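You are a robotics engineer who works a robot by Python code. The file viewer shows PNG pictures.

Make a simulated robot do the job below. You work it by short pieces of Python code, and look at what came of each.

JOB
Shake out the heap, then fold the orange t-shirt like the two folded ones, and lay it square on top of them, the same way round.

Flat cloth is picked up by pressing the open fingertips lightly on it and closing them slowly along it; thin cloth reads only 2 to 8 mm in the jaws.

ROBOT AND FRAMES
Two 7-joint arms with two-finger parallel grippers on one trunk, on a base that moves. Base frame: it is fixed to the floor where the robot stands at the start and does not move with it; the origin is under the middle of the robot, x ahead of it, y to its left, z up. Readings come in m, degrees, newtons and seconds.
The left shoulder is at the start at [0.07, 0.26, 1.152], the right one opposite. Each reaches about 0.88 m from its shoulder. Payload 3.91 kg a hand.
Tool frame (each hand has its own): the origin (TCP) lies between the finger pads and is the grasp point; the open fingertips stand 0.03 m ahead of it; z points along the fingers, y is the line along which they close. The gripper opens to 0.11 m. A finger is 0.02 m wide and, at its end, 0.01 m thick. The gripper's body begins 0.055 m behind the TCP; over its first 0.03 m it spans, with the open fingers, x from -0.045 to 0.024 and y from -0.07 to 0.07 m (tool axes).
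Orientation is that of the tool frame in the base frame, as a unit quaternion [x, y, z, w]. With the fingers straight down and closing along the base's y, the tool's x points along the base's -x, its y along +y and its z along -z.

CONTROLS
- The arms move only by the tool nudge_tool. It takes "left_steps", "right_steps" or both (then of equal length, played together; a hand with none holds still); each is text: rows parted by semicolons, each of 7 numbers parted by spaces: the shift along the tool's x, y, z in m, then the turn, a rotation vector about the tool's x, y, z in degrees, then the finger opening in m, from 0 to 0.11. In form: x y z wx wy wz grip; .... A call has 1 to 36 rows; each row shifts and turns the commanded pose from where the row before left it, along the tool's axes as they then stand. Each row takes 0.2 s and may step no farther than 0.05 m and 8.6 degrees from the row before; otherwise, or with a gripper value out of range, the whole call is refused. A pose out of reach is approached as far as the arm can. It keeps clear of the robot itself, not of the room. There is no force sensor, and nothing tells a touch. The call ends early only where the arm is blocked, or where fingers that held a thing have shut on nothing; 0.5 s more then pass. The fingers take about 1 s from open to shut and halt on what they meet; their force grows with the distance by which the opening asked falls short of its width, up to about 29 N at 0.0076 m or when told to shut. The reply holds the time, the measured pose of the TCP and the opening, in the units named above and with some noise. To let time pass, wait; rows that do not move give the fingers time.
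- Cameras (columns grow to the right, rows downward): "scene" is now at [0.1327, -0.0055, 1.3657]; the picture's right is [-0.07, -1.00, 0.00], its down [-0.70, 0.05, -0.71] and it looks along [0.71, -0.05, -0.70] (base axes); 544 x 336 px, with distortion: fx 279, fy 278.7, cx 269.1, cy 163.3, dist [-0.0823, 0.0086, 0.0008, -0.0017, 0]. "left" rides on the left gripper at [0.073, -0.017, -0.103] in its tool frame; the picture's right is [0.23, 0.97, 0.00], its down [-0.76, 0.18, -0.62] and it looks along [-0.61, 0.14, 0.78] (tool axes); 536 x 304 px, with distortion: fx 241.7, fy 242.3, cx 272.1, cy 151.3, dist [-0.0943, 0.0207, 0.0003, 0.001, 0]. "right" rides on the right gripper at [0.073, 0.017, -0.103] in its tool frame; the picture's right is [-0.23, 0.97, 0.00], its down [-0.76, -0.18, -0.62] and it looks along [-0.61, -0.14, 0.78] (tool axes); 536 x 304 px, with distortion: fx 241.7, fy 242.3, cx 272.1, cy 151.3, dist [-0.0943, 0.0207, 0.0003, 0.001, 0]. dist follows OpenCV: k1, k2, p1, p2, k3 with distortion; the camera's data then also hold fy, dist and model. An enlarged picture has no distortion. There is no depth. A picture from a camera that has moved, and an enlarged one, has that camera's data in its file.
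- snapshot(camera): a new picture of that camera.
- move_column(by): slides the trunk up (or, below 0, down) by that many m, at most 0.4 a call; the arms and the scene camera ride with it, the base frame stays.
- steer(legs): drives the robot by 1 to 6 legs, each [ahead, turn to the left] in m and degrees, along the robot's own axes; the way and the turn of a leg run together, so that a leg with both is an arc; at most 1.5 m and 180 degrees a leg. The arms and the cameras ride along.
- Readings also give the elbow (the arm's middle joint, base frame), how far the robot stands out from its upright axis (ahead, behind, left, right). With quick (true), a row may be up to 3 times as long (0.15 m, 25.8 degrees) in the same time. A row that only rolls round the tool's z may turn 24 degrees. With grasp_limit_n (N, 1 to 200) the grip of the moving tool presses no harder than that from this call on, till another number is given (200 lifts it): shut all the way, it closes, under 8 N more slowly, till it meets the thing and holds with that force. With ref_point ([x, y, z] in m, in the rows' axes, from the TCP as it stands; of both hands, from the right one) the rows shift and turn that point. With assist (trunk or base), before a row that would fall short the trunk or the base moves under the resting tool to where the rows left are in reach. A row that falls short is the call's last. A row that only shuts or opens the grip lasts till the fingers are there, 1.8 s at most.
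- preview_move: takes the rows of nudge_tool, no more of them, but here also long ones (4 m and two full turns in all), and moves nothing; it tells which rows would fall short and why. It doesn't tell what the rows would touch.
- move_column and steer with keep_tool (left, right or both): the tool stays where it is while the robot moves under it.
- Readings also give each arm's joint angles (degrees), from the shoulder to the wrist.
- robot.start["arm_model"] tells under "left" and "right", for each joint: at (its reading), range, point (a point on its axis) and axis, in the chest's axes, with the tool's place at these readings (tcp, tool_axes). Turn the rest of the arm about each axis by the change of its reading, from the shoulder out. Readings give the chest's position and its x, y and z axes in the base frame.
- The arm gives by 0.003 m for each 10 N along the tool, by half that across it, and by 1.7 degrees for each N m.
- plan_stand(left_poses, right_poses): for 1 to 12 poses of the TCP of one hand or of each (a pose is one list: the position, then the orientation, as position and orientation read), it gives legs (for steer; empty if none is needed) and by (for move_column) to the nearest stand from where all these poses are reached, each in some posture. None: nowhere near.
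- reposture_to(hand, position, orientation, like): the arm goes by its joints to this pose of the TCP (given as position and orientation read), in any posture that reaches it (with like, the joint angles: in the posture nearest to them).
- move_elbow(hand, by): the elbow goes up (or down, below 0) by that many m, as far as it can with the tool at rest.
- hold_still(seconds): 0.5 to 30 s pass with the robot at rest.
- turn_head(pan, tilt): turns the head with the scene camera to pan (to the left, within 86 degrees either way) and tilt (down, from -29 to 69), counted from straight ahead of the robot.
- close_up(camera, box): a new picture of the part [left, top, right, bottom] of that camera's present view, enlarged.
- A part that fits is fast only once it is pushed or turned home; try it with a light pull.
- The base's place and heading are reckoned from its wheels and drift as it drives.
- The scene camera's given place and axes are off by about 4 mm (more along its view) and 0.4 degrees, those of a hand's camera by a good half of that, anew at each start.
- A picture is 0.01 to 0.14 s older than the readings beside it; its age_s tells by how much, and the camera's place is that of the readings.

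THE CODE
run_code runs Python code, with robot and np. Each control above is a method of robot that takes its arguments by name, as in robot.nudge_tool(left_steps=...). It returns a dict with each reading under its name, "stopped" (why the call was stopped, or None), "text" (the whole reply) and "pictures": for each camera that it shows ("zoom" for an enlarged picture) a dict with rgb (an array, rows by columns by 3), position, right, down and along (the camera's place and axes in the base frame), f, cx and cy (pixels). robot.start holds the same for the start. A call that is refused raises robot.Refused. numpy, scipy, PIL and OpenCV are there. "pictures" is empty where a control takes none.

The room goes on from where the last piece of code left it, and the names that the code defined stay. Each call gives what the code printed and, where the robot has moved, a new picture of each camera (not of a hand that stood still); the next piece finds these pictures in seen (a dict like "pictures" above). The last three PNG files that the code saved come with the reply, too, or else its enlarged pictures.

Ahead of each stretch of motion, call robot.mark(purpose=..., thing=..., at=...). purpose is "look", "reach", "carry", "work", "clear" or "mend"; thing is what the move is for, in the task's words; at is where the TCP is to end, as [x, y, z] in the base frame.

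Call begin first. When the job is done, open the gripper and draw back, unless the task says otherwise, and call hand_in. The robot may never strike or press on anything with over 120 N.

Request:
begin()

```text
The code runs in /workdir/runs/start0.
clock: 0.0
left_position: [0.3633, 0.1341, 1.0547]
left_orientation: [-0.001, 1.0, 0.0, 0.0]
left_finger_gap: 0.11
left_joint angles: [128.9, 22.1, -100.0, 134.3, -67.3, 29.0, -155.0]
left_elbow: [0.355, 0.374, 1.376]
right_position: [0.3562, -0.1502, 1.1032]
right_orientation: [0.0, 1.0, 0.001, 0.0]
right_finger_gap: 0.11
right_joint angles: [131.4, 26.1, -92.1, 133.1, -74.2, 37.8, -158.3]
right_elbow: [0.336, -0.399, 1.385]
trunk travel left (down, up): [-0.662, 0.278]
robot x, y, heading: [-0.004, -0.0051, -0.2]
stands out: [0.43, 0.28, 0.44, 0.46]
chest position: [0.0002, 0.0, 1.1524]
chest axes: [[1.0, 0.0, -0.0001], [0.0, 1.0, 0.0], [0.0001, 0.0, 1.0]]
head pan, tilt: [-3.8, 44.5]
at 0 s; pictures: scene, right, left
```

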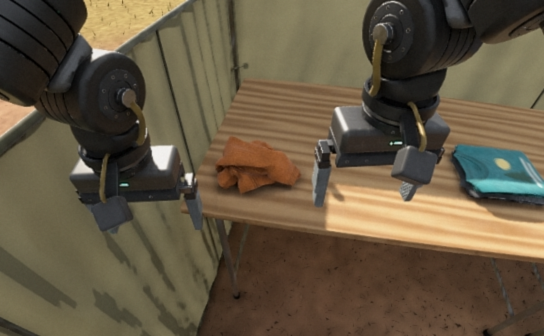

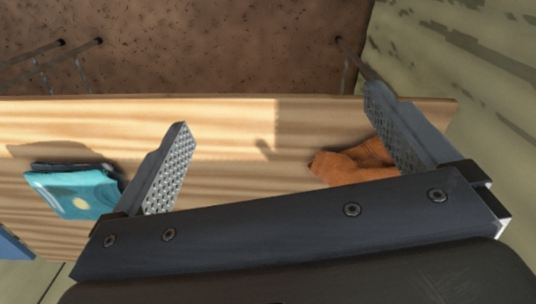

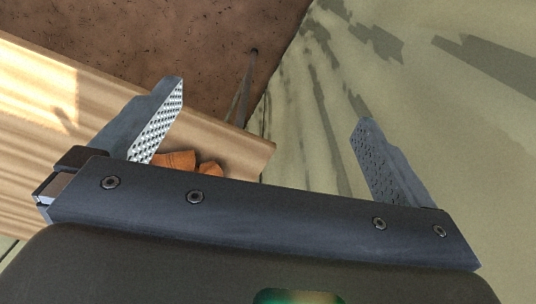

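```python
import numpy as np, cv2, json
from PIL import Image
s=robot.start
print(s.keys())
for k,v in s.items():
    if k not in('pictures','text'): print(k,v)
for k,p in s['pictures'].items():
    print(k,{a:(b if a!='rgb' else b.shape) for a,b in p.items()})
r=robot.close_up(camera='scene',box=[190,110,330,220])
Image.fromarray(r['pictures']['zoom']['rgb']).save('a.png')
print({a:(b if a!='rgb' else b.shape) for a,b in r['pictures']['zoom'].items()})
r=robot.close_up(camera='scene',box=[424,120,544,220])
Image.fromarray(r['pictures']['zoom']['rgb']).save('b.png')
r=robot.close_up(camera='right',box=[0,140,160,270])
Image.fromarray(r['pictures']['zoom']['rgb']).save('c.png')
```

```text
dict_keys(['stopped', 'text', 'clock', 'left_position', 'left_orientation', 'left_finger_gap', 'left_joint angles', 'left_elbow', 'right_position', 'right_orientation', 'right_finger_gap', 'right_joint angles', 'right_elbow', 'trunk travel left (down, up)', 'robot x, y, heading', 'stands out', 'chest position', 'chest axes', 'head pan, tilt', 'pictures', 'arm_model'])
stopped None
clock 0.0
left_position [0.3633, 0.1341, 1.0547]
left_orientation [-0.001, 1.0, 0.0, 0.0]
left_finger_gap 0.11
left_joint angles [128.9, 22.1, -100.0, 134.3, -67.3, 29.0, -155.0]
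left_elbow [0.355, 0.374, 1.376]
right_position [0.3562, -0.1502, 1.1032]
right_orientation [0.0, 1.0, 0.001, 0.0]
right_finger_gap 0.11
right_joint angles [131.4, 26.1, -92.1, 133.1, -74.2, 37.8, -158.3]
right_elbow [0.336, -0.399, 1.385]
trunk travel left (down, up) [-0.662, 0.278]
robot x, y, heading [-0.004, -0.0051, -0.2]
stands out [0.43, 0.28, 0.44, 0.46]
chest position [0.0002, 0.0, 1.1524]
chest axes [[1.0, 0.0, -0.0001], [0.0, 1.0, 0.0], [0.0001, 0.0, 1.0]]
head pan, tilt [-3.8, 44.5]
arm_model {'left': {'at': [128.89, 22.09, -99.99, 134.25, -67.34, 28.98, -155.01], 'range': [[-66.0, 170.0], [-23.0, 147.0], [-147.0, 147.0], [2.0, 144.0], [-84.0, 84.0], [-115.0, 115.0], [-172.0, 172.0]], 'point': [[0.0698, 0.1878, 0.0001], [0.0698, 0.2602, 0.0001], [0.1517, 0.3029, 0.0661], [0.355, 0.3742, 0.2233], [0.3289, 0.1502, 0.1603], [0.3629, 0.1343, 0.0925], [0.3629, 0.1343, 0.0375]], 'axis': [[0.0, -1.0, 0.0], [-0.628, 0.0, 0.7782], [-0.7211, -0.376, -0.5819], [0.5677, 0.1607, -0.8074], [-0.7936, 0.3675, -0.4849], [0.4206, 0.9073, -0.0007], [-0.0001, 0.0008, 1.0]], 'slides': [False, False, False, False, False, False, False], 'tcp': [0.363, 0.1342, -0.0975], 'tool_axes': [[-1.0, -0.002, -0.0001], [-0.002, 1.0, -0.0008], [0.0001, -0.0008, -1.0]]}, 'right': {'at': [131.37, 26.13, -92.11, 133.15, -74.22, 37.77, -158.27], 'range': [[-66.0, 170.0], [-23.0, 147.0], [-147.0, 147.0], [2.0, 144.0], [-84.0, 84.0], [-115.0, 115.0], [-172.0, 172.0]], 'point': [[0.0698, -0.1878, 0.0001], [0.0698, -0.2601, 0.0001], [0.1463, -0.3101, 0.0675], [0.3358, -0.399, 0.2328], [0.3117, -0.1681, 0.2022], [0.3558, -0.1504, 0.141], [0.3558, -0.1504, 0.086]], 'axis': [[0.0, -1.0, 0.0], [0.661, 0.0, -0.7504], [0.6737, -0.4405, 0.5934], [-0.6483, 0.0331, 0.7606], [0.7341, 0.2922, 0.613], [-0.3706, 0.9288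, 0.0011], [0.0002, 0.0013, -1.0]], 'slides': [False, False, False, False, False, False, False], 'tcp': [0.3558, -0.1502, -0.049], 'tool_axes': [[-1.0, -0.0004, -0.0002], [-0.0004, 1.0, 0.0013], [0.0002, 0.0013, -1.0]]}}
scene {'position': array([ 0.1327, -0.0055,  1.3657]), 'right': array([-0.0664, -0.9978,  0.    ]), 'down': array([-0.6998,  0.0466, -0.7128]), 'along': array([ 0.7112, -0.0474, -0.7014]), 'f': 279.0, 'cx': 269.1, 'cy': 163.3, 'fy': 278.7, 'dist': array([-0.0823,  0.0086,  0.0008, -0.0017,  0.    ]), 'model': 'radial', 'age_s': 0.136, 'rgb': (336, 544, 3)}
right {'position': array([ 0.2826, -0.1336,  1.2064]), 'right': array([0.2277, 0.9737, 0.0014]), 'down': array([ 0.7626, -0.1792,  0.6216]), 'along': array([ 0.6055, -0.1405, -0.7833]), 'f': 241.7, 'cx': 272.1, 'cy': 151.3, 'fy': 242.3, 'dist': array([-0.0943,  0.0207,  0.0003,  0.001 ,  0.    ]), 'model': 'radial', 'age_s': 0.138, 'rgb': (304, 536, 3)}
left {'position': array([0.2899, 0.1169, 1.1569]), 'right': array([-2.283e-01,  9.736e-01,  1.000e-04]), 'down': array([0.7626, 0.1788, 0.6216]), 'along': array([ 0.6053,  0.142 , -0.7833]), 'f': 241.7, 'cx': 272.1, 'cy': 151.3, 'fy': 242.3, 'dist': array([-0.0943,  0.0207,  0.0003,  0.001 ,  0.    ]), 'model': 'radial', 'age_s': 0.123, 'rgb': (304, 536, 3)}
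{'position': array([ 0.1327, -0.0055,  1.3657]), 'right': array([-0.0664, -0.9978,  0.    ]), 'down': array([-0.6998,  0.0466, -0.7128]), 'along': array([ 0.7112, -0.0474, -0.7014]), 'f': 835.4, 'cx': 299.5, 'cy': 161.3, 'age_s': 0.136, 'rgb': (333, 544, 3)}
at 0 s; pictures: a.png, b.png, c.png
```

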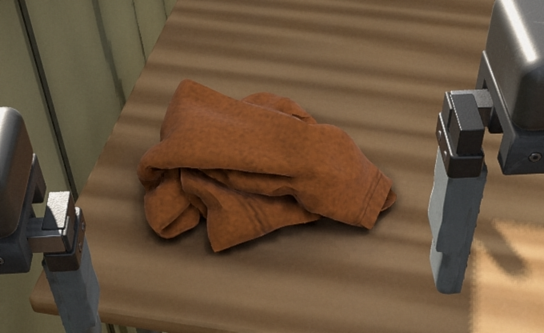

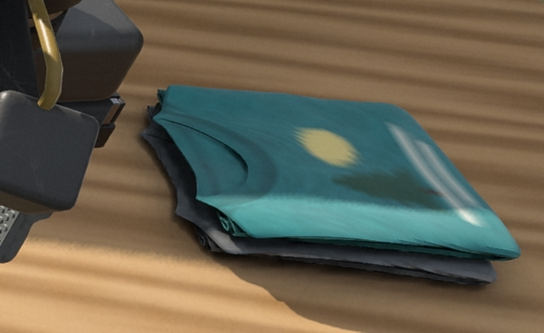

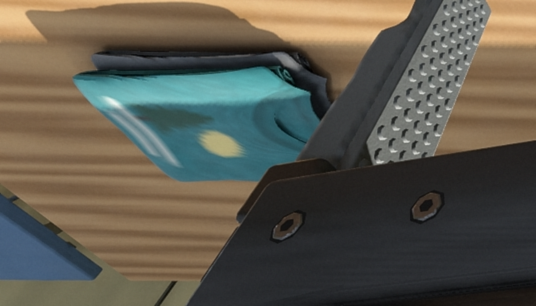

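```python
from scipy.spatial.transform import Rotation as R
def ray(p,u,v):
    fy=p.get('fy',p['f'])
    if 'dist' in p and p['dist'] is not None:
        K=np.array([[p['f'],0,p['cx']],[0,fy,p['cy']],[0,0,1.]])
        x,y=cv2.undistortPointsIter(np.array([[[u,v]]],float),K,np.array(p['dist'],float),None,None,(3,50,1e-9))[0,0]
    else:
        x,y=(u-p['cx'])/p['f'],(v-p['cy'])/fy
    d=np.array(p['right'])*x+np.array(p['down'])*y+np.array(p['along'])
    return np.array(p['position']),d/np.linalg.norm(d)
def onz(p,u,v,z):
    o,d=ray(p,u,v); return o+d*(z-o[2])/d[2]
def proj(p,P):
    P=np.atleast_2d(P)-np.array(p['position'])
    z=P@np.array(p['along']); x=P@np.array(p['right'])/z; y=P@np.array(p['down'])/z
    if 'dist' in p and p['dist'] is not None:
        k1,k2,p1,p2,k3=p['dist']; r2=x*x+y*y; g=1+k1*r2+k2*r2**2+k3*r2**3
        x,y=x*g+2*p1*x*y+p2*(r2+2*x*x), y*g+p1*(r2+2*y*y)+2*p2*x*y
    u=x*p['f']+p['cx']; v=y*p.get('fy',p['f'])+p['cy']
    u=np.where(z>0.01,u,-1e4)
    return np.stack([u,v],1)
def tri(obs):
    A=np.zeros((3,3));b=np.zeros(3);rs=[]
    for p,u,v in obs:
        o,d=ray(p,u,v);M=np.eye(3)-np.outer(d,d);A+=M;b+=M@o;rs.append((o,M))
    X=np.linalg.solve(A,b)
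    return X,[round(float(np.linalg.norm(M@(X-o))),4) for o,M in rs]
def zoom(cam,box,name=None):
    p=robot.close_up(camera=cam,box=[int(b) for b in box])['pictures']['zoom']
    if name: Image.fromarray(p['rgb']).save(name)
    return p
np.set_printoptions(precision=4,suppress=True)
za=zoom('scene',[160,180,240,230],'a.png')
zb=zoom('left',[230,120,310,170],'b.png')
zc=zoom('right',[410,80,490,130],'c.png')
```

```text
at 0 s; pictures: a.png, b.png, c.png
```

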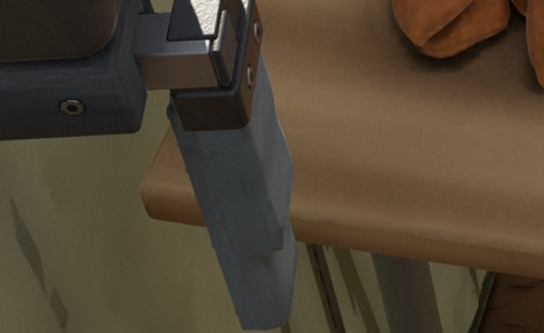

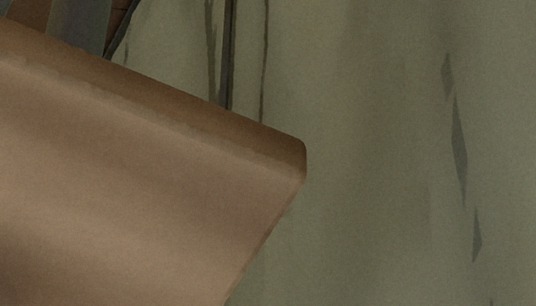

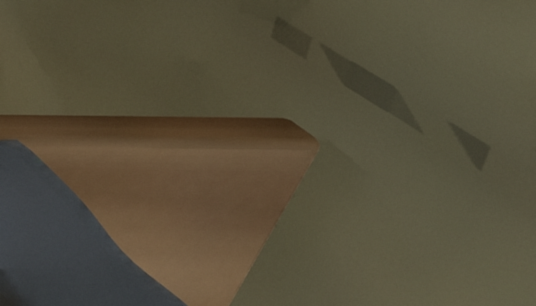

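```python
X,e=tri([(za,140,187),(zb,305,178),(zc,318,146)]);print(X,e)
X2,e=tri([(za,152,218),(zb,303,141),(zc,288,119)]);print(X2,e)
sc=robot.start['pictures']['scene']
for nm,uv in dict(farleft=(243,79),far=(544,112),near=(544,254),heapL=(216,175),heapR=(300,177),heapN=(243,193),heapF=(235,140),st1=(455,146),st2=(520,152),st3=(470,185),st4=(544,195)).items():
    print(nm,onz(sc,*uv,X[2]))
rp=robot.start['pictures']['right']
for uv in [(0,100),(40,260),(0,226),(35,255)]: print(uv,onz(rp,*uv,X[2]))
```

```text
[0.5808 0.1957 0.7734] [0.0035, 0.0031, 0.0016]
[0.5774 0.1942 0.7575] [0.0033, 0.0029, 0.0017]
farleft [1.2723 0.0341 0.7734]
far [ 0.9651 -1.2215  0.7734]
near [ 0.3722 -0.6996  0.7734]
heapL [0.6951 0.1118 0.7734]
heapR [ 0.6711 -0.1308  0.7734]
heapN [0.6224 0.0333 0.7734]
heapF [0.8508 0.0599 0.7734]
st1 [ 0.7753 -0.6786  0.7734]
st2 [ 0.7323 -0.9077  0.7734]
st3 [ 0.604  -0.6286  0.7734]
st4 [ 0.5472 -0.8481  0.7734]
(0, 100) [ 0.3475 -0.7469  0.7734]
(40, 260) [ 0.9538 -1.2753  0.7734]
(0, 226) [ 0.7226 -1.213   0.7734]
(35, 255) [ 0.9152 -1.2606  0.7734]
at 0 s; pictures: none, as the robot has not moved
```

```python
TZ=0.773
robot.mark(purpose='look',thing='the two folded t-shirts',at=[0.3562,-0.1502,1.1032])
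r=robot.turn_head(pan=-50,tilt=38)
print(r['text'])
```

```text
clock: 1.5
left_position: [0.3633, 0.1341, 1.0547]
left_orientation: [-0.001, 1.0, 0.0, 0.0]
left_finger_gap: 0.11
left_joint angles: [128.9, 22.1, -100.0, 134.3, -67.3, 29.0, -155.0]
left_elbow: [0.355, 0.374, 1.376]
right_position: [0.3562, -0.1502, 1.1032]
right_orientation: [0.0, 1.0, 0.001, 0.0]
right_finger_gap: 0.11
right_joint angles: [131.4, 26.1, -92.1, 133.1, -74.2, 37.8, -158.3]
right_elbow: [0.336, -0.399, 1.385]
trunk travel left (down, up): [-0.662, 0.278]
robot x, y, heading: [-0.004, -0.0051, -0.2]
stands out: [0.43, 0.28, 0.44, 0.46]
chest position: [0.0002, 0.0, 1.1524]
chest axes: [[1.0, 0.0, -0.0002], [0.0, 1.0, 0.0], [0.0002, 0.0, 1.0]]
head pan, tilt: [-50.0, 38.1]
at 2 s; pictures: scene
```

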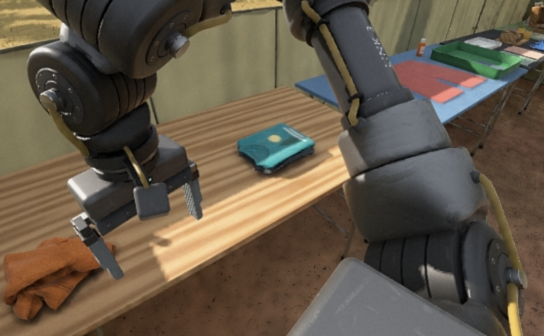

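```python
sc2=seen['scene']
zs=zoom('scene',[228,115,324,180],'a.png')
Image.fromarray(zs['rgb']).resize((zs['rgb'].shape[1]*2,zs['rgb'].shape[0]*2),Image.BICUBIC).save('a.png')
zh=zoom('scene',[0,230,130,330],'b.png')
def topdown(p,x0,x1,y0,y1,z,res=0.001,grid=0.1,T=None):
    # picture: up = +x, right = -y ; T optional (origin,angle) frame
    xs=np.arange(x1,x0,-res);ys=np.arange(y1,y0,-res)
    Xg,Yg=np.meshgrid(xs,ys,indexing='ij')
    P=np.stack([Xg.ravel(),Yg.ravel(),np.full(Xg.size,z)],1)
    if T is not None: P=T(P)
    uv=proj(p,P).astype(np.float32).reshape(len(xs),len(ys),2)
    im=cv2.remap(p['rgb'],uv[...,0],uv[...,1],cv2.INTER_CUBIC)
    if grid:
        im=drawgrid(im,x0,x1,y0,y1,res,grid)
    return im
def drawgrid(im,x0,x1,y0,y1,res,grid):
    im=im.copy();ov=im.copy()
    for x in np.arange(np.ceil(x0/grid)*grid,x1,grid):
        r_=int(round((x1-x)/res));cv2.line(ov,(0,r_),(im.shape[1],r_),(255,255,255),1)
    for y in np.arange(np.ceil(y0/grid)*grid,y1,grid):
        c=int(round((y1-y)/res));cv2.line(ov,(c,0),(c,im.shape[0]),(255,255,255),1)
    im=cv2.addWeighted(im,0.7,ov,0.3,0)
    for x in np.arange(np.ceil(x0/grid)*grid,x1,grid):
        r_=int(round((x1-x)/res));cv2.putText(im,'%.2f'%x,(2,r_-2),0,0.4,(255,255,0),1)
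    for y in np.arange(np.ceil(y0/grid)*grid,y1,grid):
        c=int(round((y1-y)/res));cv2.putText(im,'%.2f'%y,(c+2,12),0,0.4,(255,255,0),1)
    return im
Image.fromarray(topdown(sc2,0.1,1.4,-1.7,0.3,TZ,0.002)).save('c.png')
```

```text
at 2 s; pictures: a.png, b.png, c.png
```

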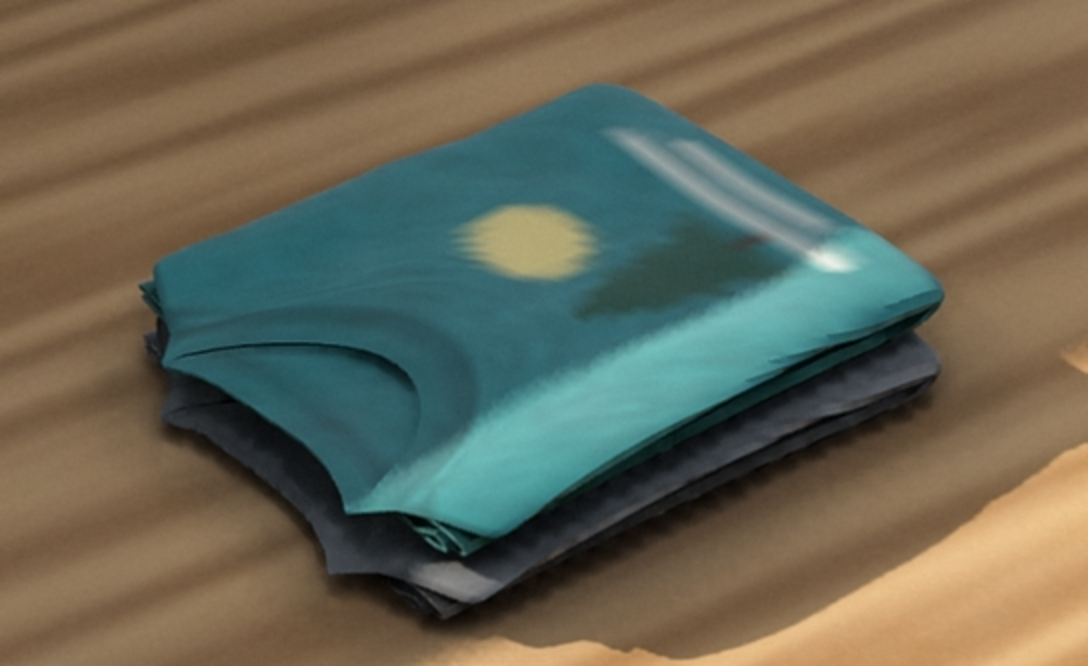

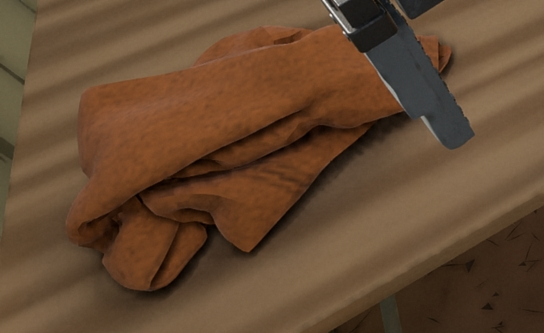

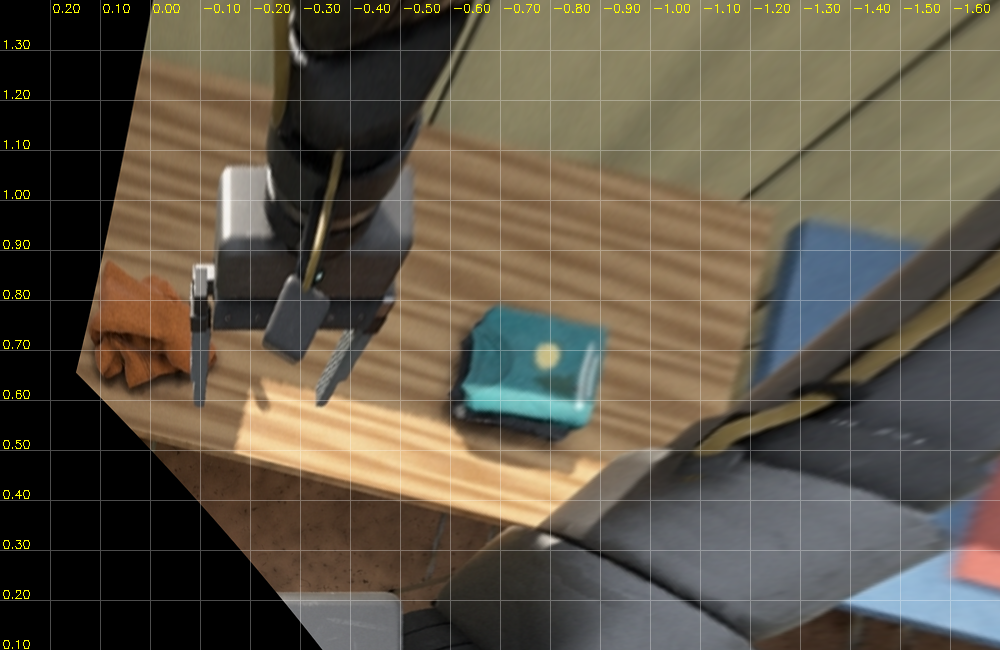

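```python
TO=np.array([0.581,0.196,0]); TA=np.radians(-13.0)
def Rz(a): return np.array([[np.cos(a),-np.sin(a),0],[np.sin(a),np.cos(a),0],[0,0,1.]])
def t2b(P): return np.asarray(P,float)@Rz(TA).T+TO
def b2t(P): return (np.asarray(P,float)-TO)@Rz(TA)
lp=robot.start['pictures']['left']
print('wall base',[b2t(onz(sc,*uv,0)) for uv in [(197,334),(222,258)]],[b2t(onz(lp,*uv,0)) for uv in [(312,2),(262,100)]])
print('leg foot',b2t(onz(sc,237,295,0)),b2t(onz(lp,255,51,0)),b2t(onz(rp,98,41,0)),b2t(onz(rp,62,43,0)),b2t(onz(rp,340,40,0)))
for h in (1.0,1.1,1.2): print(h,[b2t(onz(sc,*uv,h)) for uv in [(0,133),(125,45),(195,3)]])
print('robot',b2t([-0.004,-0.005,0]))
# stack
for nm,uv in dict(fr=(600,88),nr=(940,295),nl=(490,538),fl=(160,265),c1=(168,360),c2=(347,512)).items():
    print(nm,[b2t(onz(zs,uv[0]/2,uv[1]/2,z)) for z in (0.81,0.82)])
Image.fromarray(topdown(sc2,-0.1,0.8,-1.4,0.1,TZ,0.0015,T=t2b)).save('a.png')
Image.fromarray(topdown(sc,-0.1,0.8,-1.4,0.1,TZ,0.0015,T=t2b)).save('b.png')
Image.fromarray(topdown(zs,0.1,0.45,-1.1,-0.65,0.815,0.0005,grid=0.05,T=t2b)).save('c.png')
```

```text
wall base [array([-0.129 ,  0.0654,  0.    ]), array([0.2417, 0.0544, 0.    ])] [array([-0.2342,  0.0598,  0.    ]), array([0.2736, 0.0638, 0.    ])]
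leg foot [ 0.0685 -0.0681  0.    ] [ 0.0593 -0.0715  0.    ] [ 0.0467 -1.2439  0.    ] [ 0.0461 -1.4397  0.    ] [ 0.0666 -0.0643  0.    ]
1.0 [array([-0.0243,  0.3885,  1.    ]), array([0.4809, 0.3561, 1.    ]), array([1.0251, 0.2988, 1.    ])]
1.1 [array([-0.1247,  0.201 ,  1.1   ]), array([0.2423, 0.1775, 1.1   ]), array([0.6377, 0.1358, 1.1   ])]
1.2 [array([-0.2251,  0.0135,  1.2   ]), array([ 0.0038, -0.0012,  1.2   ]), array([ 0.2504, -0.0271,  1.2   ])]
robot [-0.5248 -0.3274  0.    ]
fr [array([ 0.3503, -0.9948,  0.81  ]), array([ 0.337 , -0.9836,  0.82  ])]
nr [array([ 0.1642, -0.9992,  0.81  ]), array([ 0.1542, -0.988 ,  0.82  ])]
nl [array([ 0.1513, -0.7885,  0.81  ]), array([ 0.1415, -0.781 ,  0.82  ])]
fl [array([ 0.3474, -0.7884,  0.81  ]), array([ 0.3341, -0.7808,  0.82  ])]
c1 [array([ 0.2955, -0.7591,  0.81  ]), array([ 0.2831, -0.7521,  0.82  ])]
c2 [array([ 0.1895, -0.7599,  0.81  ]), array([ 0.179 , -0.7529,  0.82  ])]
at 2 s; pictures: a.png, b.png, c.png
```

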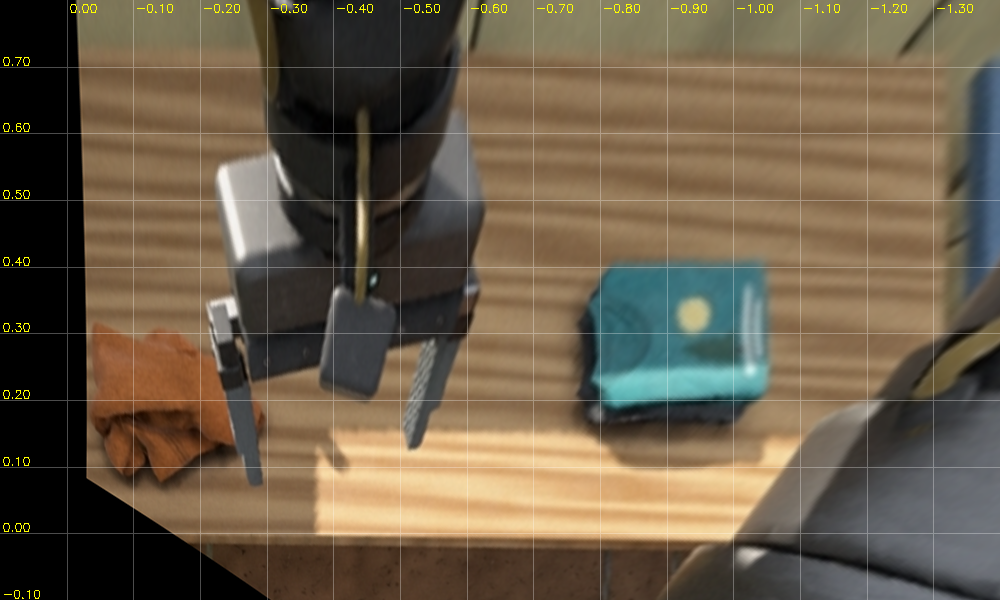

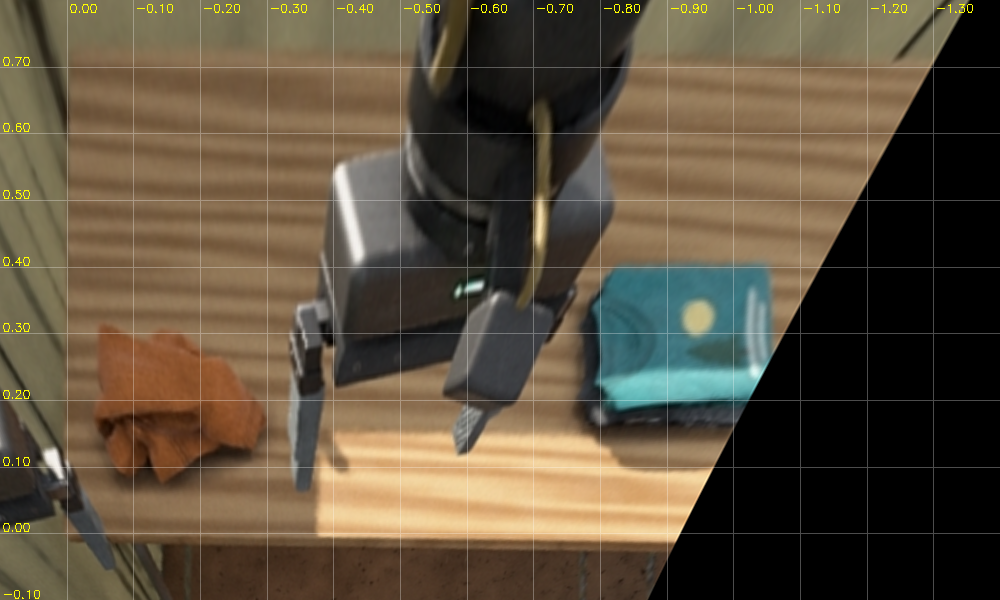

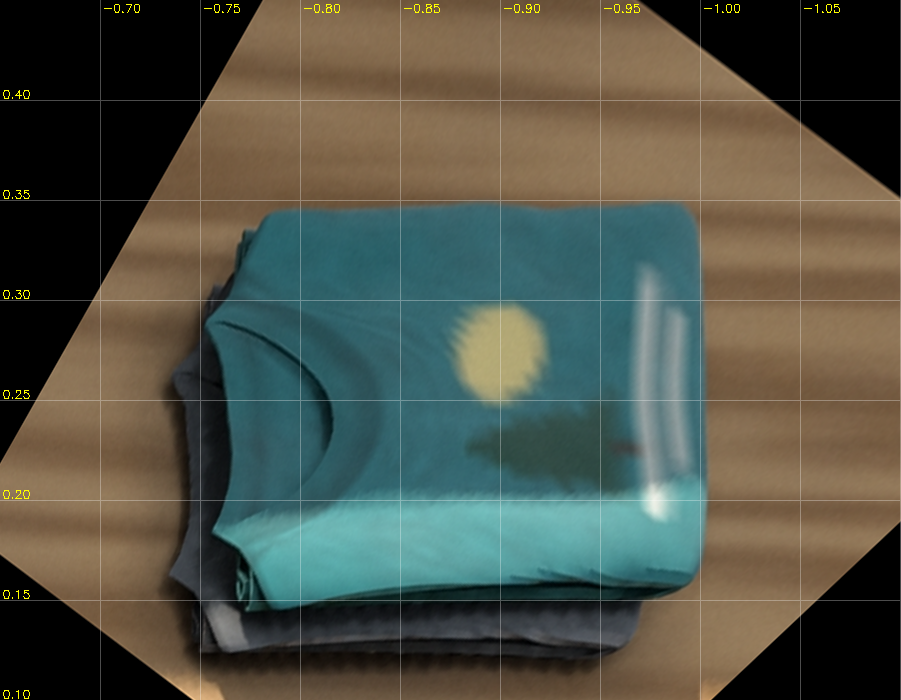

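```python
robot.mark(purpose='look',thing='the heap',at=[0.3562,-0.1502,1.1032])
r=robot.turn_head(pan=0,tilt=58)
sc3=r['pictures']['scene'] if r['pictures'] else robot.snapshot(camera='scene')['pictures']['scene']
c=proj(sc3,t2b([0.19,-0.16,0.80]))[0];print(c)
def save2(p,name,k=2):
    Image.fromarray(p['rgb']).resize((int(p['rgb'].shape[1]*k),int(p['rgb'].shape[0]*k)),Image.BICUBIC).save(name)
zh=zoom('scene',[c[0]-52,c[1]-34,c[0]+52,c[1]+34]);save2(zh,'a.png')
zr=zoom('right',[295,125,415,195]);save2(zr,'b.png')
zl=zoom('left',[140,130,240,190]);save2(zl,'c.png')
```

```text
[269.5318  83.2534]
at 3 s; pictures: scene, a.png, b.png, c.png
```

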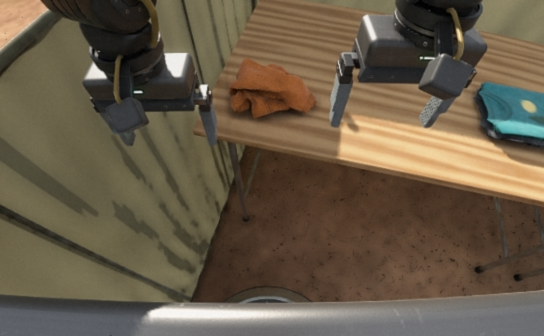

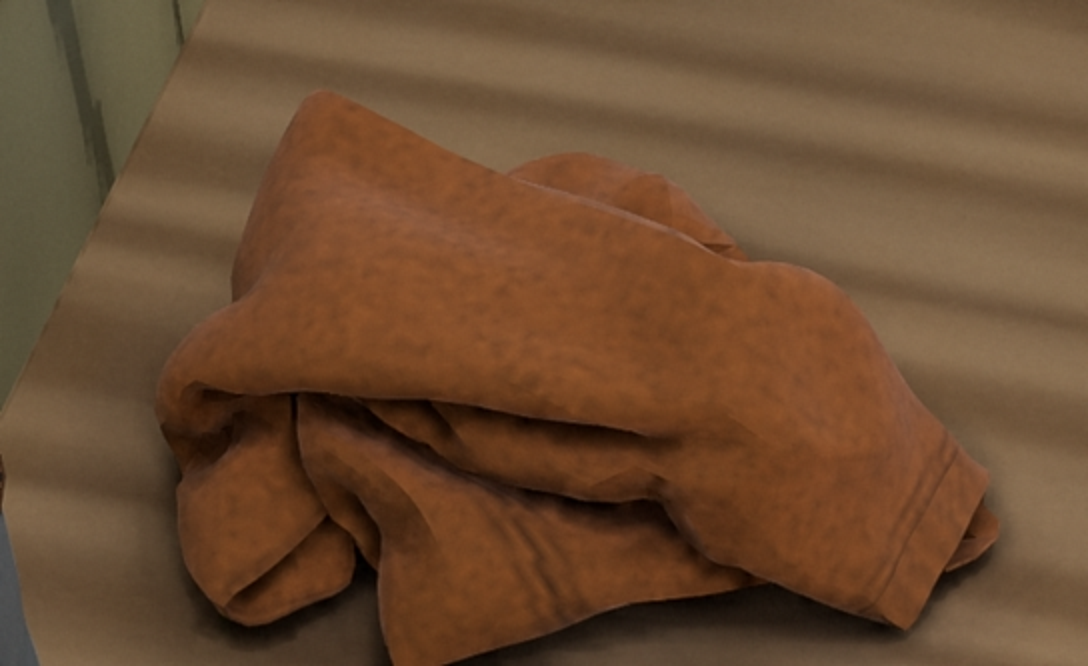

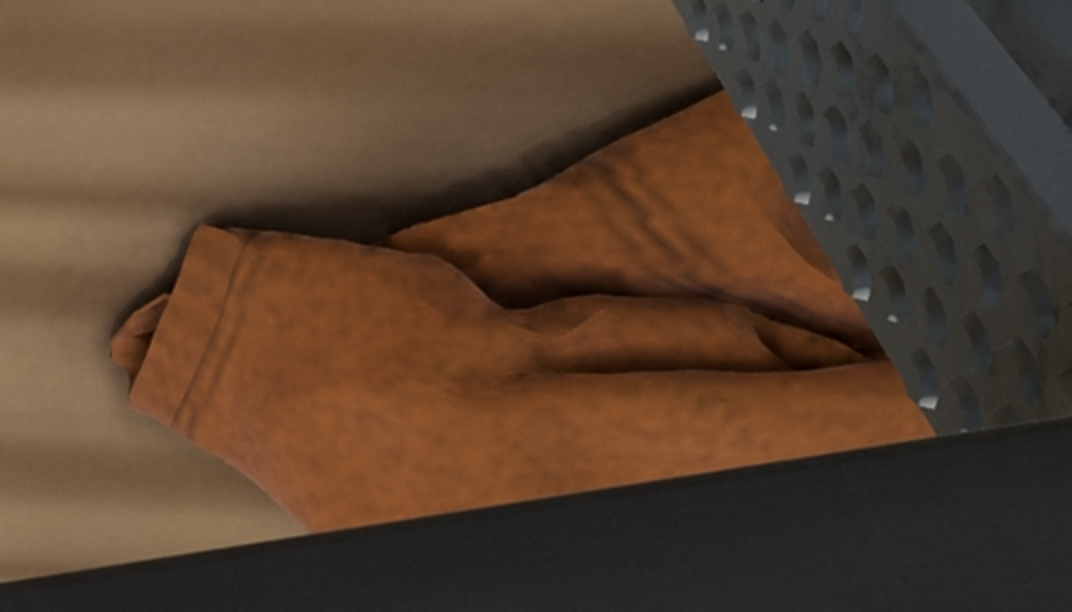

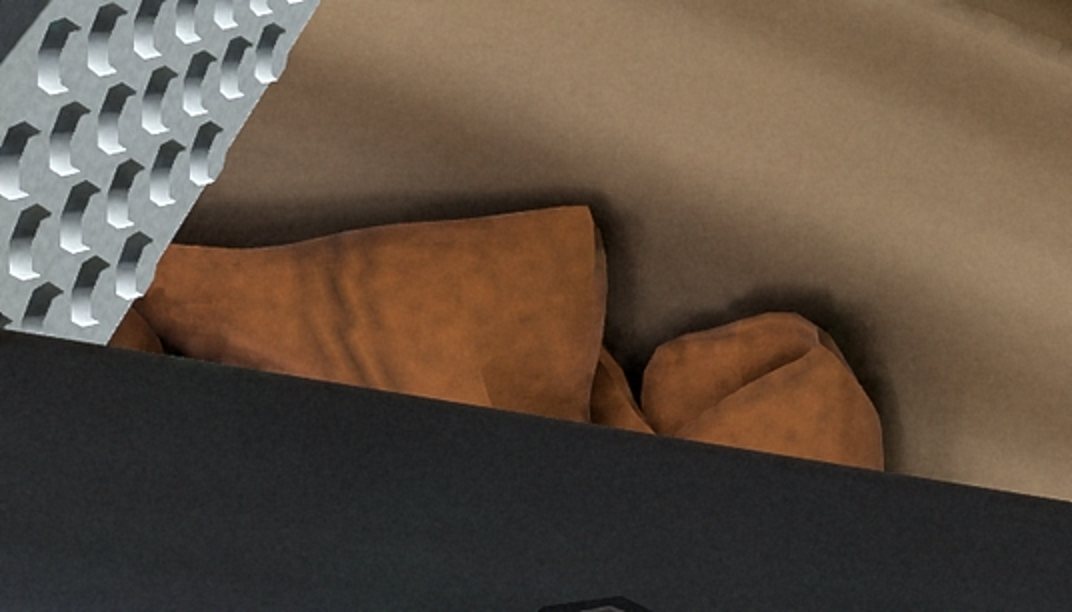

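```python
for nm,a,b in [('cuffN',(904,628),(205,227)),('cuffF',(987,472),(130,402)),('tip',(998,530),(112,350)),('pit',(668,500),(500,305)),('stitchN',(872,605),(245,232)),('stitchF',(950,432),(175,425))]:
    X,e=tri([(zh,a[0]/2,a[1]/2),(zr,b[0]/2,b[1]/2)]);print(nm,b2t(X),e)
for nm,a,b in [('lobe',(222,608),(817,340))]:
    X,e=tri([(zh,a[0]/2,a[1]/2),(zl,b[0]/2,b[1]/2)]);print(nm,b2t(X),e)
print('base',[onz(sc3,270,287,z) for z in (0.1,0.2,0.3)])
am=robot.start['arm_model']
def fk(h,q):
    m=am[h];Rm=np.eye(3);t=np.zeros(3);pts=[]
    for i in range(7):
        a=np.array(m['axis'][i]);a=a/np.linalg.norm(a);p=np.array(m['point'][i])
        pts.append(Rm@p+t)
        Ri=R.from_rotvec(a*np.radians(q[i]-m['at'][i])).as_matrix()
        t=t+Rm@(p-Ri@p);Rm=Rm@Ri
    return Rm@np.array(m['tcp'])+t, Rm@np.array(m['tool_axes']).T, np.array(pts)
for h in ('left','right'):
    p,Rm,pts=fk(h,[0,0,0,0,0,0,0]);print(h,p,'\n',Rm,'\n',pts)
import inspect
print([a for a in dir(robot) if not a.startswith('_')])
```

```text
cuffN [ 0.1355 -0.2798  0.7624] [0.0002, 0.0002]
cuffF [ 0.1977 -0.2951  0.7676] [0.001, 0.001]
tip [ 0.1814 -0.3014  0.7618] [0.0002, 0.0002]
pit [ 0.1339 -0.208   0.7987] [0.001, 0.001]
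stitchN [ 0.1312 -0.2703  0.7723] [0.0017, 0.0017]
stitchF [ 0.2003 -0.2824  0.7766] [0.0025, 0.0025]
lobe [ 0.0453 -0.1046  0.8226] [0.0012, 0.0012]
base [array([ 0.2883, -0.0047,  0.1   ]), array([ 0.2748, -0.0043,  0.2   ]), array([ 0.2613, -0.004 ,  0.3   ])]
left [ 0.0701  0.2601 -0.8779] 
 [[-1.      0.0001  0.0003]
 [ 0.0001  1.     -0.0003]
 [-0.0003 -0.0003 -1.    ]] 
 [[ 0.0698  0.1878  0.0001]
 [ 0.0698  0.2602  0.0001]
 [ 0.0698  0.2602 -0.1134]
 [ 0.1008  0.2602 -0.3783]
 [ 0.0698  0.2602 -0.6104]
 [ 0.0699  0.2602 -0.6879]
 [ 0.0699  0.2602 -0.7429]]
right [ 0.0698 -0.26   -0.8779] 
 [[-1.     -0.0001  0.    ]
 [-0.0001  1.     -0.    ]
 [-0.     -0.     -1.    ]] 
 [[ 0.0698 -0.1878  0.0001]
 [ 0.0698 -0.2601  0.0001]
 [ 0.0698 -0.2601 -0.1135]
 [ 0.1008 -0.26   -0.3784]
 [ 0.0698 -0.2601 -0.6105]
 [ 0.0698 -0.2601 -0.6879]
 [ 0.0698 -0.26   -0.7429]]
['Refused', 'start']
at 3 s; pictures: none, as the robot has not moved
```

```python
from scipy.optimize import fsolve
def arcs(pose,legs):
    x,y,h=pose;h=np.radians(h)
    for L,a in legs:
        a=np.radians(a);c=L*np.sinc(a/2/np.pi)
        x+=c*np.cos(h+a/2);y+=c*np.sin(h+a/2);h+=a
    return np.array([x,y,np.degrees(h)])
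goal=t2b([-0.27,-0.44,0]);g=np.array([goal[0],goal[1],-13.0]);p0=[-0.004,-0.005,-0.2]
sol=fsolve(lambda v:(arcs(p0,[[v[0],v[1]],[v[0],v[2]]])-g)*[100,100,1],[0.15,-60,50]);print(sol)
robot.mark(purpose='reach',thing='the heap',at=list(t2b([0.09,-0.30,1.055])))
r=robot.steer(legs=[[float(sol[0]),float(sol[1])],[float(sol[0]),float(sol[2])]])
print(r['text'])
```

```text
[  0.1462 -66.8033  54.0033]
clock: 8.9
left_position: [0.6079, -0.0625, 1.0547]
left_orientation: [0.058, 0.998, 0.0, 0.0]
left_finger_gap: 0.11
left_joint angles: [128.8, 22.1, -99.9, 134.2, -67.4, 28.9, -155.1]
left_elbow: [0.629, 0.177, 1.375]
right_position: [0.5671, -0.3441, 1.103]
right_orientation: [0.059, 0.998, 0.001, 0.0]
right_finger_gap: 0.11
right_joint angles: [131.3, 26.1, -92.1, 133.1, -74.3, 37.7, -158.3]
right_elbow: [0.518, -0.588, 1.385]
trunk travel left (down, up): [-0.662, 0.278]
robot x, y, heading: [0.2319, -0.1508, -7.0]
stands out: [0.43, 0.28, 0.44, 0.46]
chest position: [0.2312, -0.1528, 1.1524]
chest axes: [[0.993, -0.1182, 0.0004], [0.1182, 0.993, 0.0006], [-0.0004, -0.0006, 1.0]]
head pan, tilt: [-0.1, 58.0]
at 9 s; pictures: scene, right, left
```

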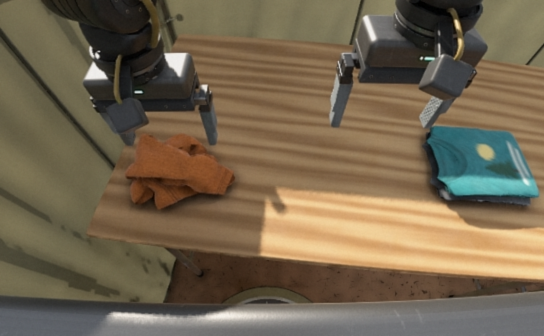

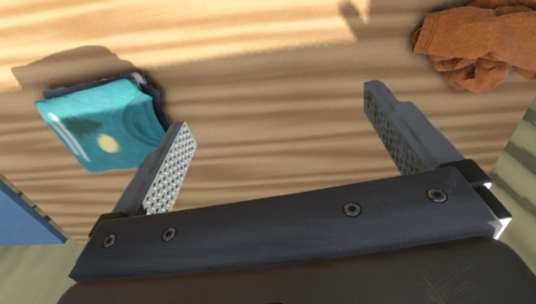

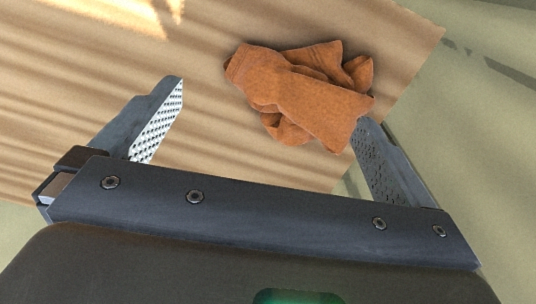

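```python
S1=dict(seen)
zl=zoom('left',[212,28,392,168]);save2(zl,'a.png')
zh=zoom('scene',[115,122,245,218]);save2(zh,'b.png')
zr=zoom('right',[400,0,536,100]);save2(zr,'c.png')
```

```text
at 9 s; pictures: a.png, b.png, c.png
```

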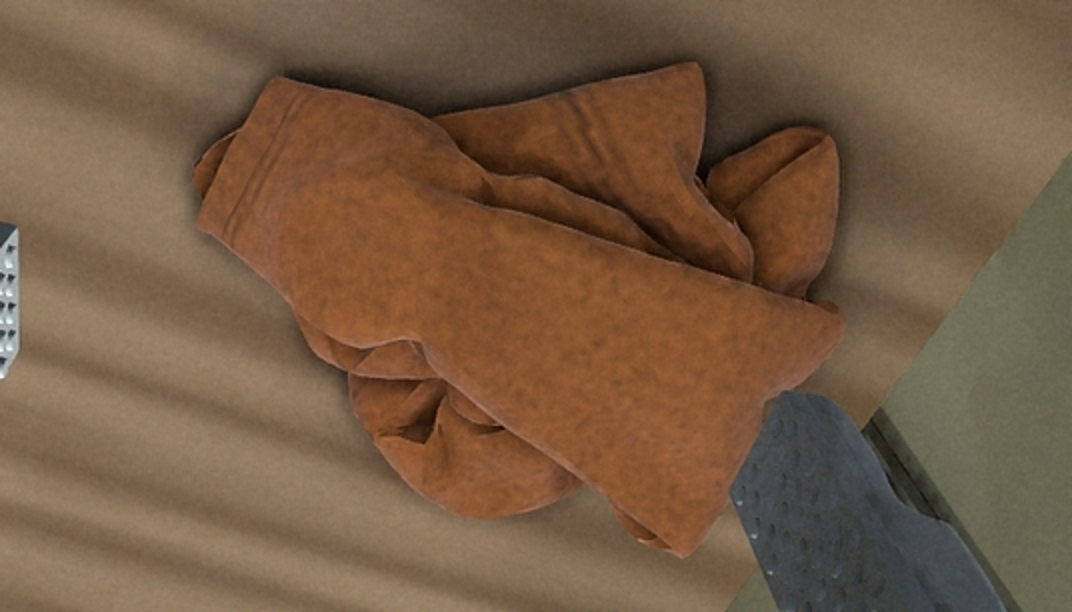

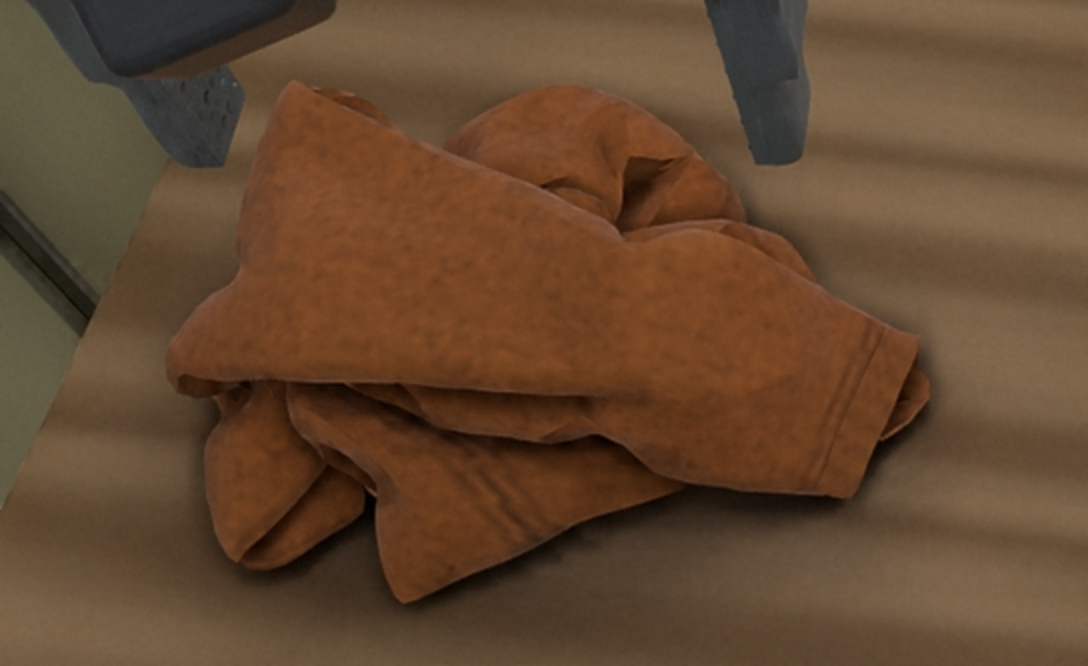

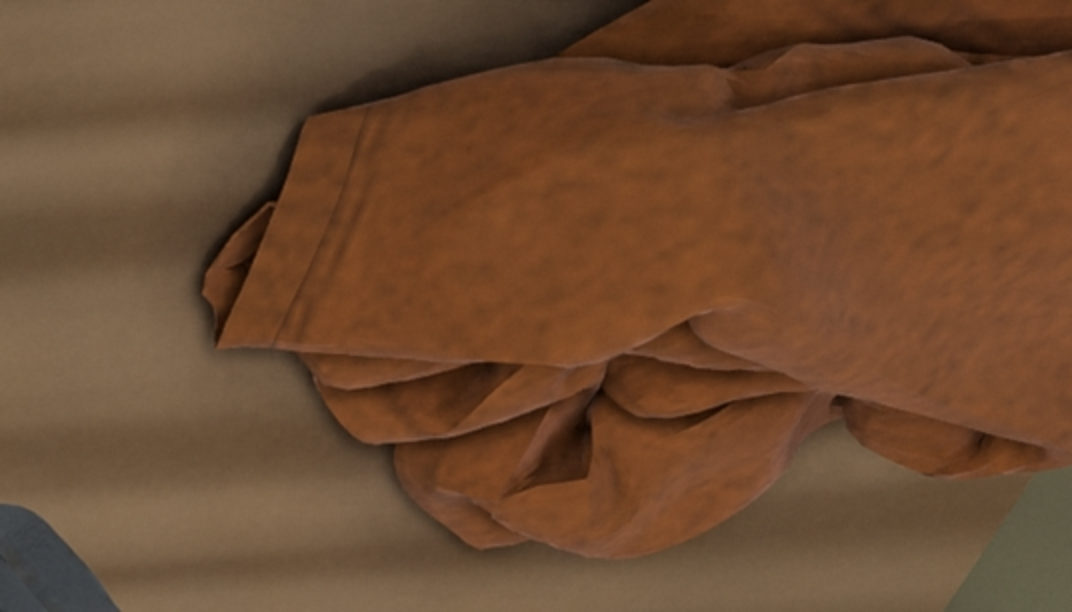

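```python
def T3(nm,*o):
    X,e=tri([(p,u/2,v/2) for p,u,v in o]);print(nm,b2t(X),e);return X
T3('cuffN',(zh,850,498),(zl,277,77),(zr,305,117))
T3('cuffF',(zh,920,337),(zl,197,227),(zr,217,347))
T3('tip',(zh,930,392),(zl,192,172),(zr,202,290))
T3('pit',(zh,622,238),(zl,417,342),(zr,690,320))
T3('sh',(zh,597,437),(zl,483,177),(zr,728,70))
T3('corner',(zh,405,602),(zl,697,63))
T3('farleft',(zh,295,82),(zl,683,556))
T3('lobe',(zh,243,562),(zl,830,137))
T3('cross',(zh,683,486),(zl,432,118),(zr,560,57))
za=zoom('scene',[60,205,130,255]);save2(za,'a.png',1)
zb=zoom('left',[410,5,480,55]);save2(zb,'b.png',1)
Image.fromarray(topdown(S1['scene'],-0.1,0.8,-1.4,0.1,TZ,0.0015,T=t2b)).save('c.png')
```

```text
cuffN [ 0.1161 -0.2785  0.7804] [0.0037, 0.0025, 0.0017]
cuffF [ 0.1747 -0.2927  0.7895] [0.0037, 0.0026, 0.0021]
tip [ 0.1577 -0.2988  0.7839] [0.0041, 0.003, 0.0029]
pit [ 0.1592 -0.211   0.8588] [0.0055, 0.0042, 0.0021]
sh [ 0.1081 -0.2068  0.8299] [0.0038, 0.0031, 0.0016]
corner [ 0.0606 -0.1473  0.7922] [0.0024, 0.0024]
farleft [ 0.1731 -0.1185  0.9103] [0.0026, 0.0026]
lobe [ 0.0666 -0.0931  0.7953] [0.002, 0.002]
cross [ 0.1064 -0.2261  0.7985] [0.0017, 0.0014, 0.0011]
at 9 s; pictures: a.png, b.png, c.png
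```

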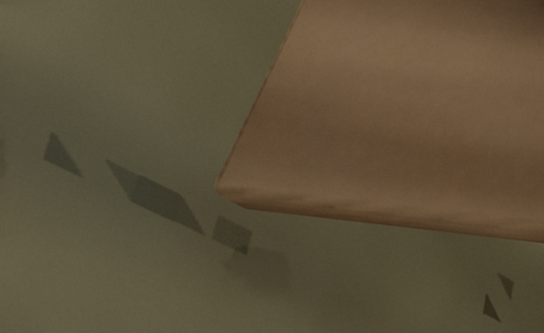

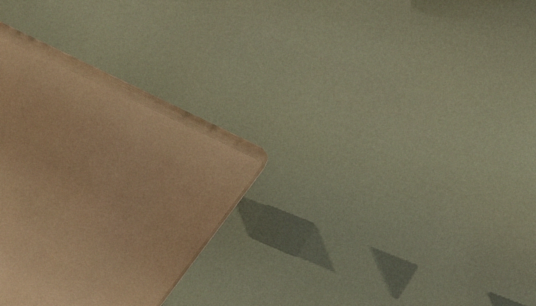

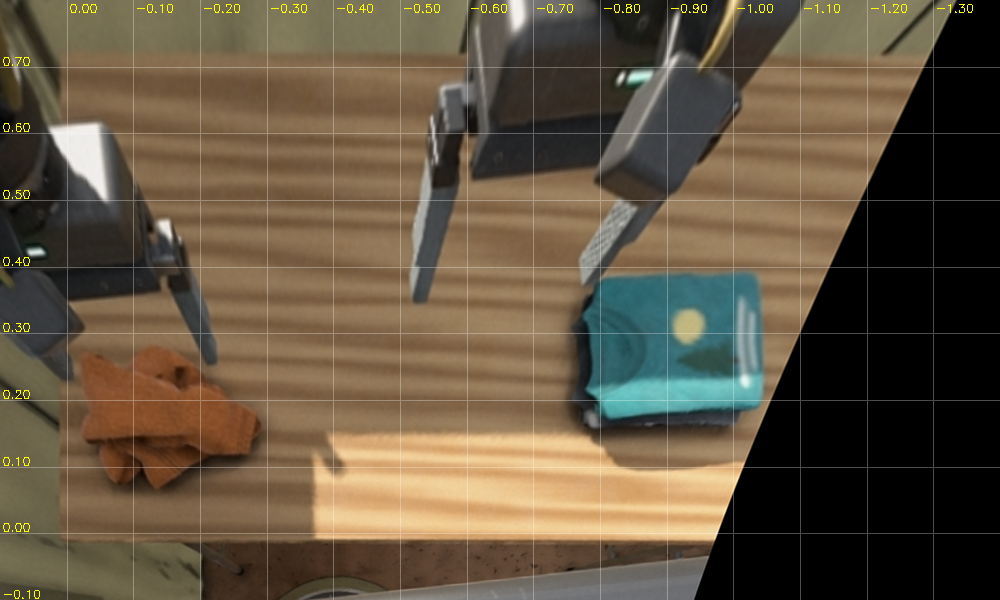

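```python
from scipy.interpolate import PchipInterpolator, CubicSpline
from scipy.spatial.transform import Slerp
R0=np.diag([-1.,1,-1])
def ori(yaw=0,lean=(0,0)):
    # yaw about vertical (table frame); lean=(toward +X, toward +Y) of the finger direction, degrees
    rv=np.radians([lean[1],-lean[0],0.])
    return Rz(TA)@R.from_rotvec(rv).as_matrix()@Rz(np.radians(yaw))@R0
def W(X,Y,Z,yaw=0,lean=(0,0),g=None):
    return dict(tip=t2b([X,Y,Z]),R=ori(yaw,lean),g=g)
cmd={};last=None
def sync(r,hands=('left','right'),grip=True):
    for h in hands:
        Rm=R.from_quat(r[h+'_orientation']).as_matrix()
        g=r[h+'_finger_gap'] if (grip or h not in cmd) else cmd[h]['g']
        cmd[h]=dict(tip=np.array(r[h+'_position'])+0.03*Rm[:,2],R=Rm,g=min(0.11,max(0,g)))
sync(r);last=r
def tcp(w): return w['tip']-0.03*w['R'][:,2]
def plan(paths,v=0.04,wmax=8.0,n=None,ease=True,ts=None):
    # paths: {hand:[waypoints]} with equal counts; returns {hand:[poses per row]}
    P={}
    for h,ws in paths.items():
        L=[dict(cmd[h])]
        for w in ws:
            w=dict(w)
            if w['g'] is None: w['g']=L[-1]['g']
            L.append(w)
        P[h]=L
    m=len(next(iter(P.values())))
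    seg=np.zeros(m-1)
    for h,L in P.items():
        for i in range(m-1):
            d=max(np.linalg.norm(tcp(L[i+1])-tcp(L[i])),np.linalg.norm(L[i+1]['tip']-L[i]['tip']))/v
            a=np.degrees(R.from_matrix(L[i]['R'].T@L[i+1]['R']).magnitude())/wmax
            seg[i]=max(seg[i],d,a,abs(L[i+1]['g']-L[i]['g'])/0.025,0.3)
    if ts is not None: seg=np.array(ts,float)
    t=np.r_[0,np.cumsum(seg)]
    N=n or int(np.ceil(t[-1]*(1.08 if ease else 1)))
    while True:
        u=np.arange(1,N+1)/N
        if ease and N>=4:
            w_=np.ones(N);w_[0]=w_[-1]=0.55;u=np.cumsum(w_)/w_.sum()
        tt=np.clip(u*t[-1],0,t[-1]);out={};ok=True
        for h,L in P.items():
            pos=PchipInterpolator(t,b2t(np.array([w['tip'] for w in L])))(tt);pos=t2b(pos)
            Rs=Slerp(t,R.from_matrix([w['R'] for w in L]))(tt).as_matrix()
            gs=np.interp(tt,t,[w['g'] for w in L])
            out[h]=[dict(tip=pos[i],R=Rs[i],g=float(gs[i])) for i in range(N)]
            pr=cmd[h]
            for w in out[h]:
                if np.linalg.norm(tcp(w)-tcp(pr))>0.049 or np.degrees(R.from_matrix(pr['R'].T@w['R']).magnitude())>8.45: ok=False
                pr=w
        if ok: return out
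        N+=1
def rows(h,poses,start=None):
    pr=start or cmd[h];o=[]
    for w in poses:
        d=pr['R'].T@(tcp(w)-tcp(pr));rv=np.degrees(R.from_matrix(pr['R'].T@w['R']).as_rotvec())
        o.append('%.5f %.5f %.5f %.3f %.3f %.3f %.4f'%(*d,*rv,w['g']));pr=w
    return '; '.join(o)
def state(r):
    for h in ('left','right'):
        Rm=R.from_quat(r[h+'_orientation']).as_matrix();tp=np.array(r[h+'_position'])+0.03*Rm[:,2]
        print(' ',h,'tip',b2t(tp),'err mm',np.round(1000*(tp-cmd[h]['tip'])@Rz(TA),1),'%.1fdeg'%np.degrees(R.from_matrix(Rm.T@cmd[h]['R']).magnitude()),'gap',r[h+'_finger_gap'],'q',r[h+'_joint angles'],'elb',b2t(r[h+'_elbow']).round(2))
    print('  t',r['clock'],'stopped',r['stopped'],'chest z',r['chest position'][2])
def play(out,verbose=True,**kw):
    global last
    N=len(next(iter(out.values())))
    for a in range(0,N,36):
        args={h+'_steps':rows(h,ps[a:a+36]) for h,ps in out.items()}
        r=robot.nudge_tool(**args,**kw);last=r
        for h,ps in out.items(): cmd[h]=dict(ps[a:a+36][-1])
        bad=r['stopped'] or any(np.linalg.norm(np.array(r[h+'_position'])-tcp(cmd[h]))>0.012 for h in out)
        if bad:
            print('!!',r['text']);state(r);sync(r,list(out),grip=False);raise RuntimeError('move fell short')
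    if verbose: state(r)
    return r
def go(left=None,right=None,v=0.04,n=None,ts=None,wmax=8.0,**kw):
    paths={h:(w if isinstance(w,list) else [w]) for h,w in (('left',left),('right',right)) if w is not None}
    return play(plan(paths,v=v,n=n,ts=ts,wmax=wmax),**kw)
def prev(left=None,right=None):
    a={}
    for h,ws in (('left',left),('right',right)):
        if ws is None: continue
        ws=[dict(w,g=(w['g'] if w['g'] is not None else cmd[h]['g'])) for w in (ws if isinstance(ws,list) else [ws])]
        a[h+'_steps']=rows(h,ws)
    r=robot.preview_move(**a);print(r['text']);return r
def mark(p,thing,w): robot.mark(purpose=p,thing=thing,at=[round(float(x),4) for x in tcp(w)])
state(last)
r_=prev(left=[W(0.122,-0.265,0.87,90),W(0.122,-0.265,0.778,90),W(0.15,-0.28,1.0,90),W(0.22,-0.33,1.25,90,(0,-30)),W(0.22,-0.36,1.42,90,(0,-60))])
print(r_.keys())
```

```text
left tip [ 0.0844 -0.2458  1.0247] err mm [0. 0. 0.] 0.0deg gap 0.11 q [128.8, 22.1, -99.9, 134.2, -67.4, 28.9, -155.1] elb [ 0.05 -0.01  1.38]
  right tip [ 0.1079 -0.5293  1.073 ] err mm [0. 0. 0.] 0.0deg gap 0.11 q [131.3, 26.1, -92.1, 133.1, -74.3, 37.7, -158.3] elb [ 0.11 -0.78  1.38]
  t 8.9 stopped None chest z 1.1524
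every row is in reach
dict_keys(['stopped', 'text', 'every row is in reach', 'pictures'])
at 9 s; pictures: scene
```

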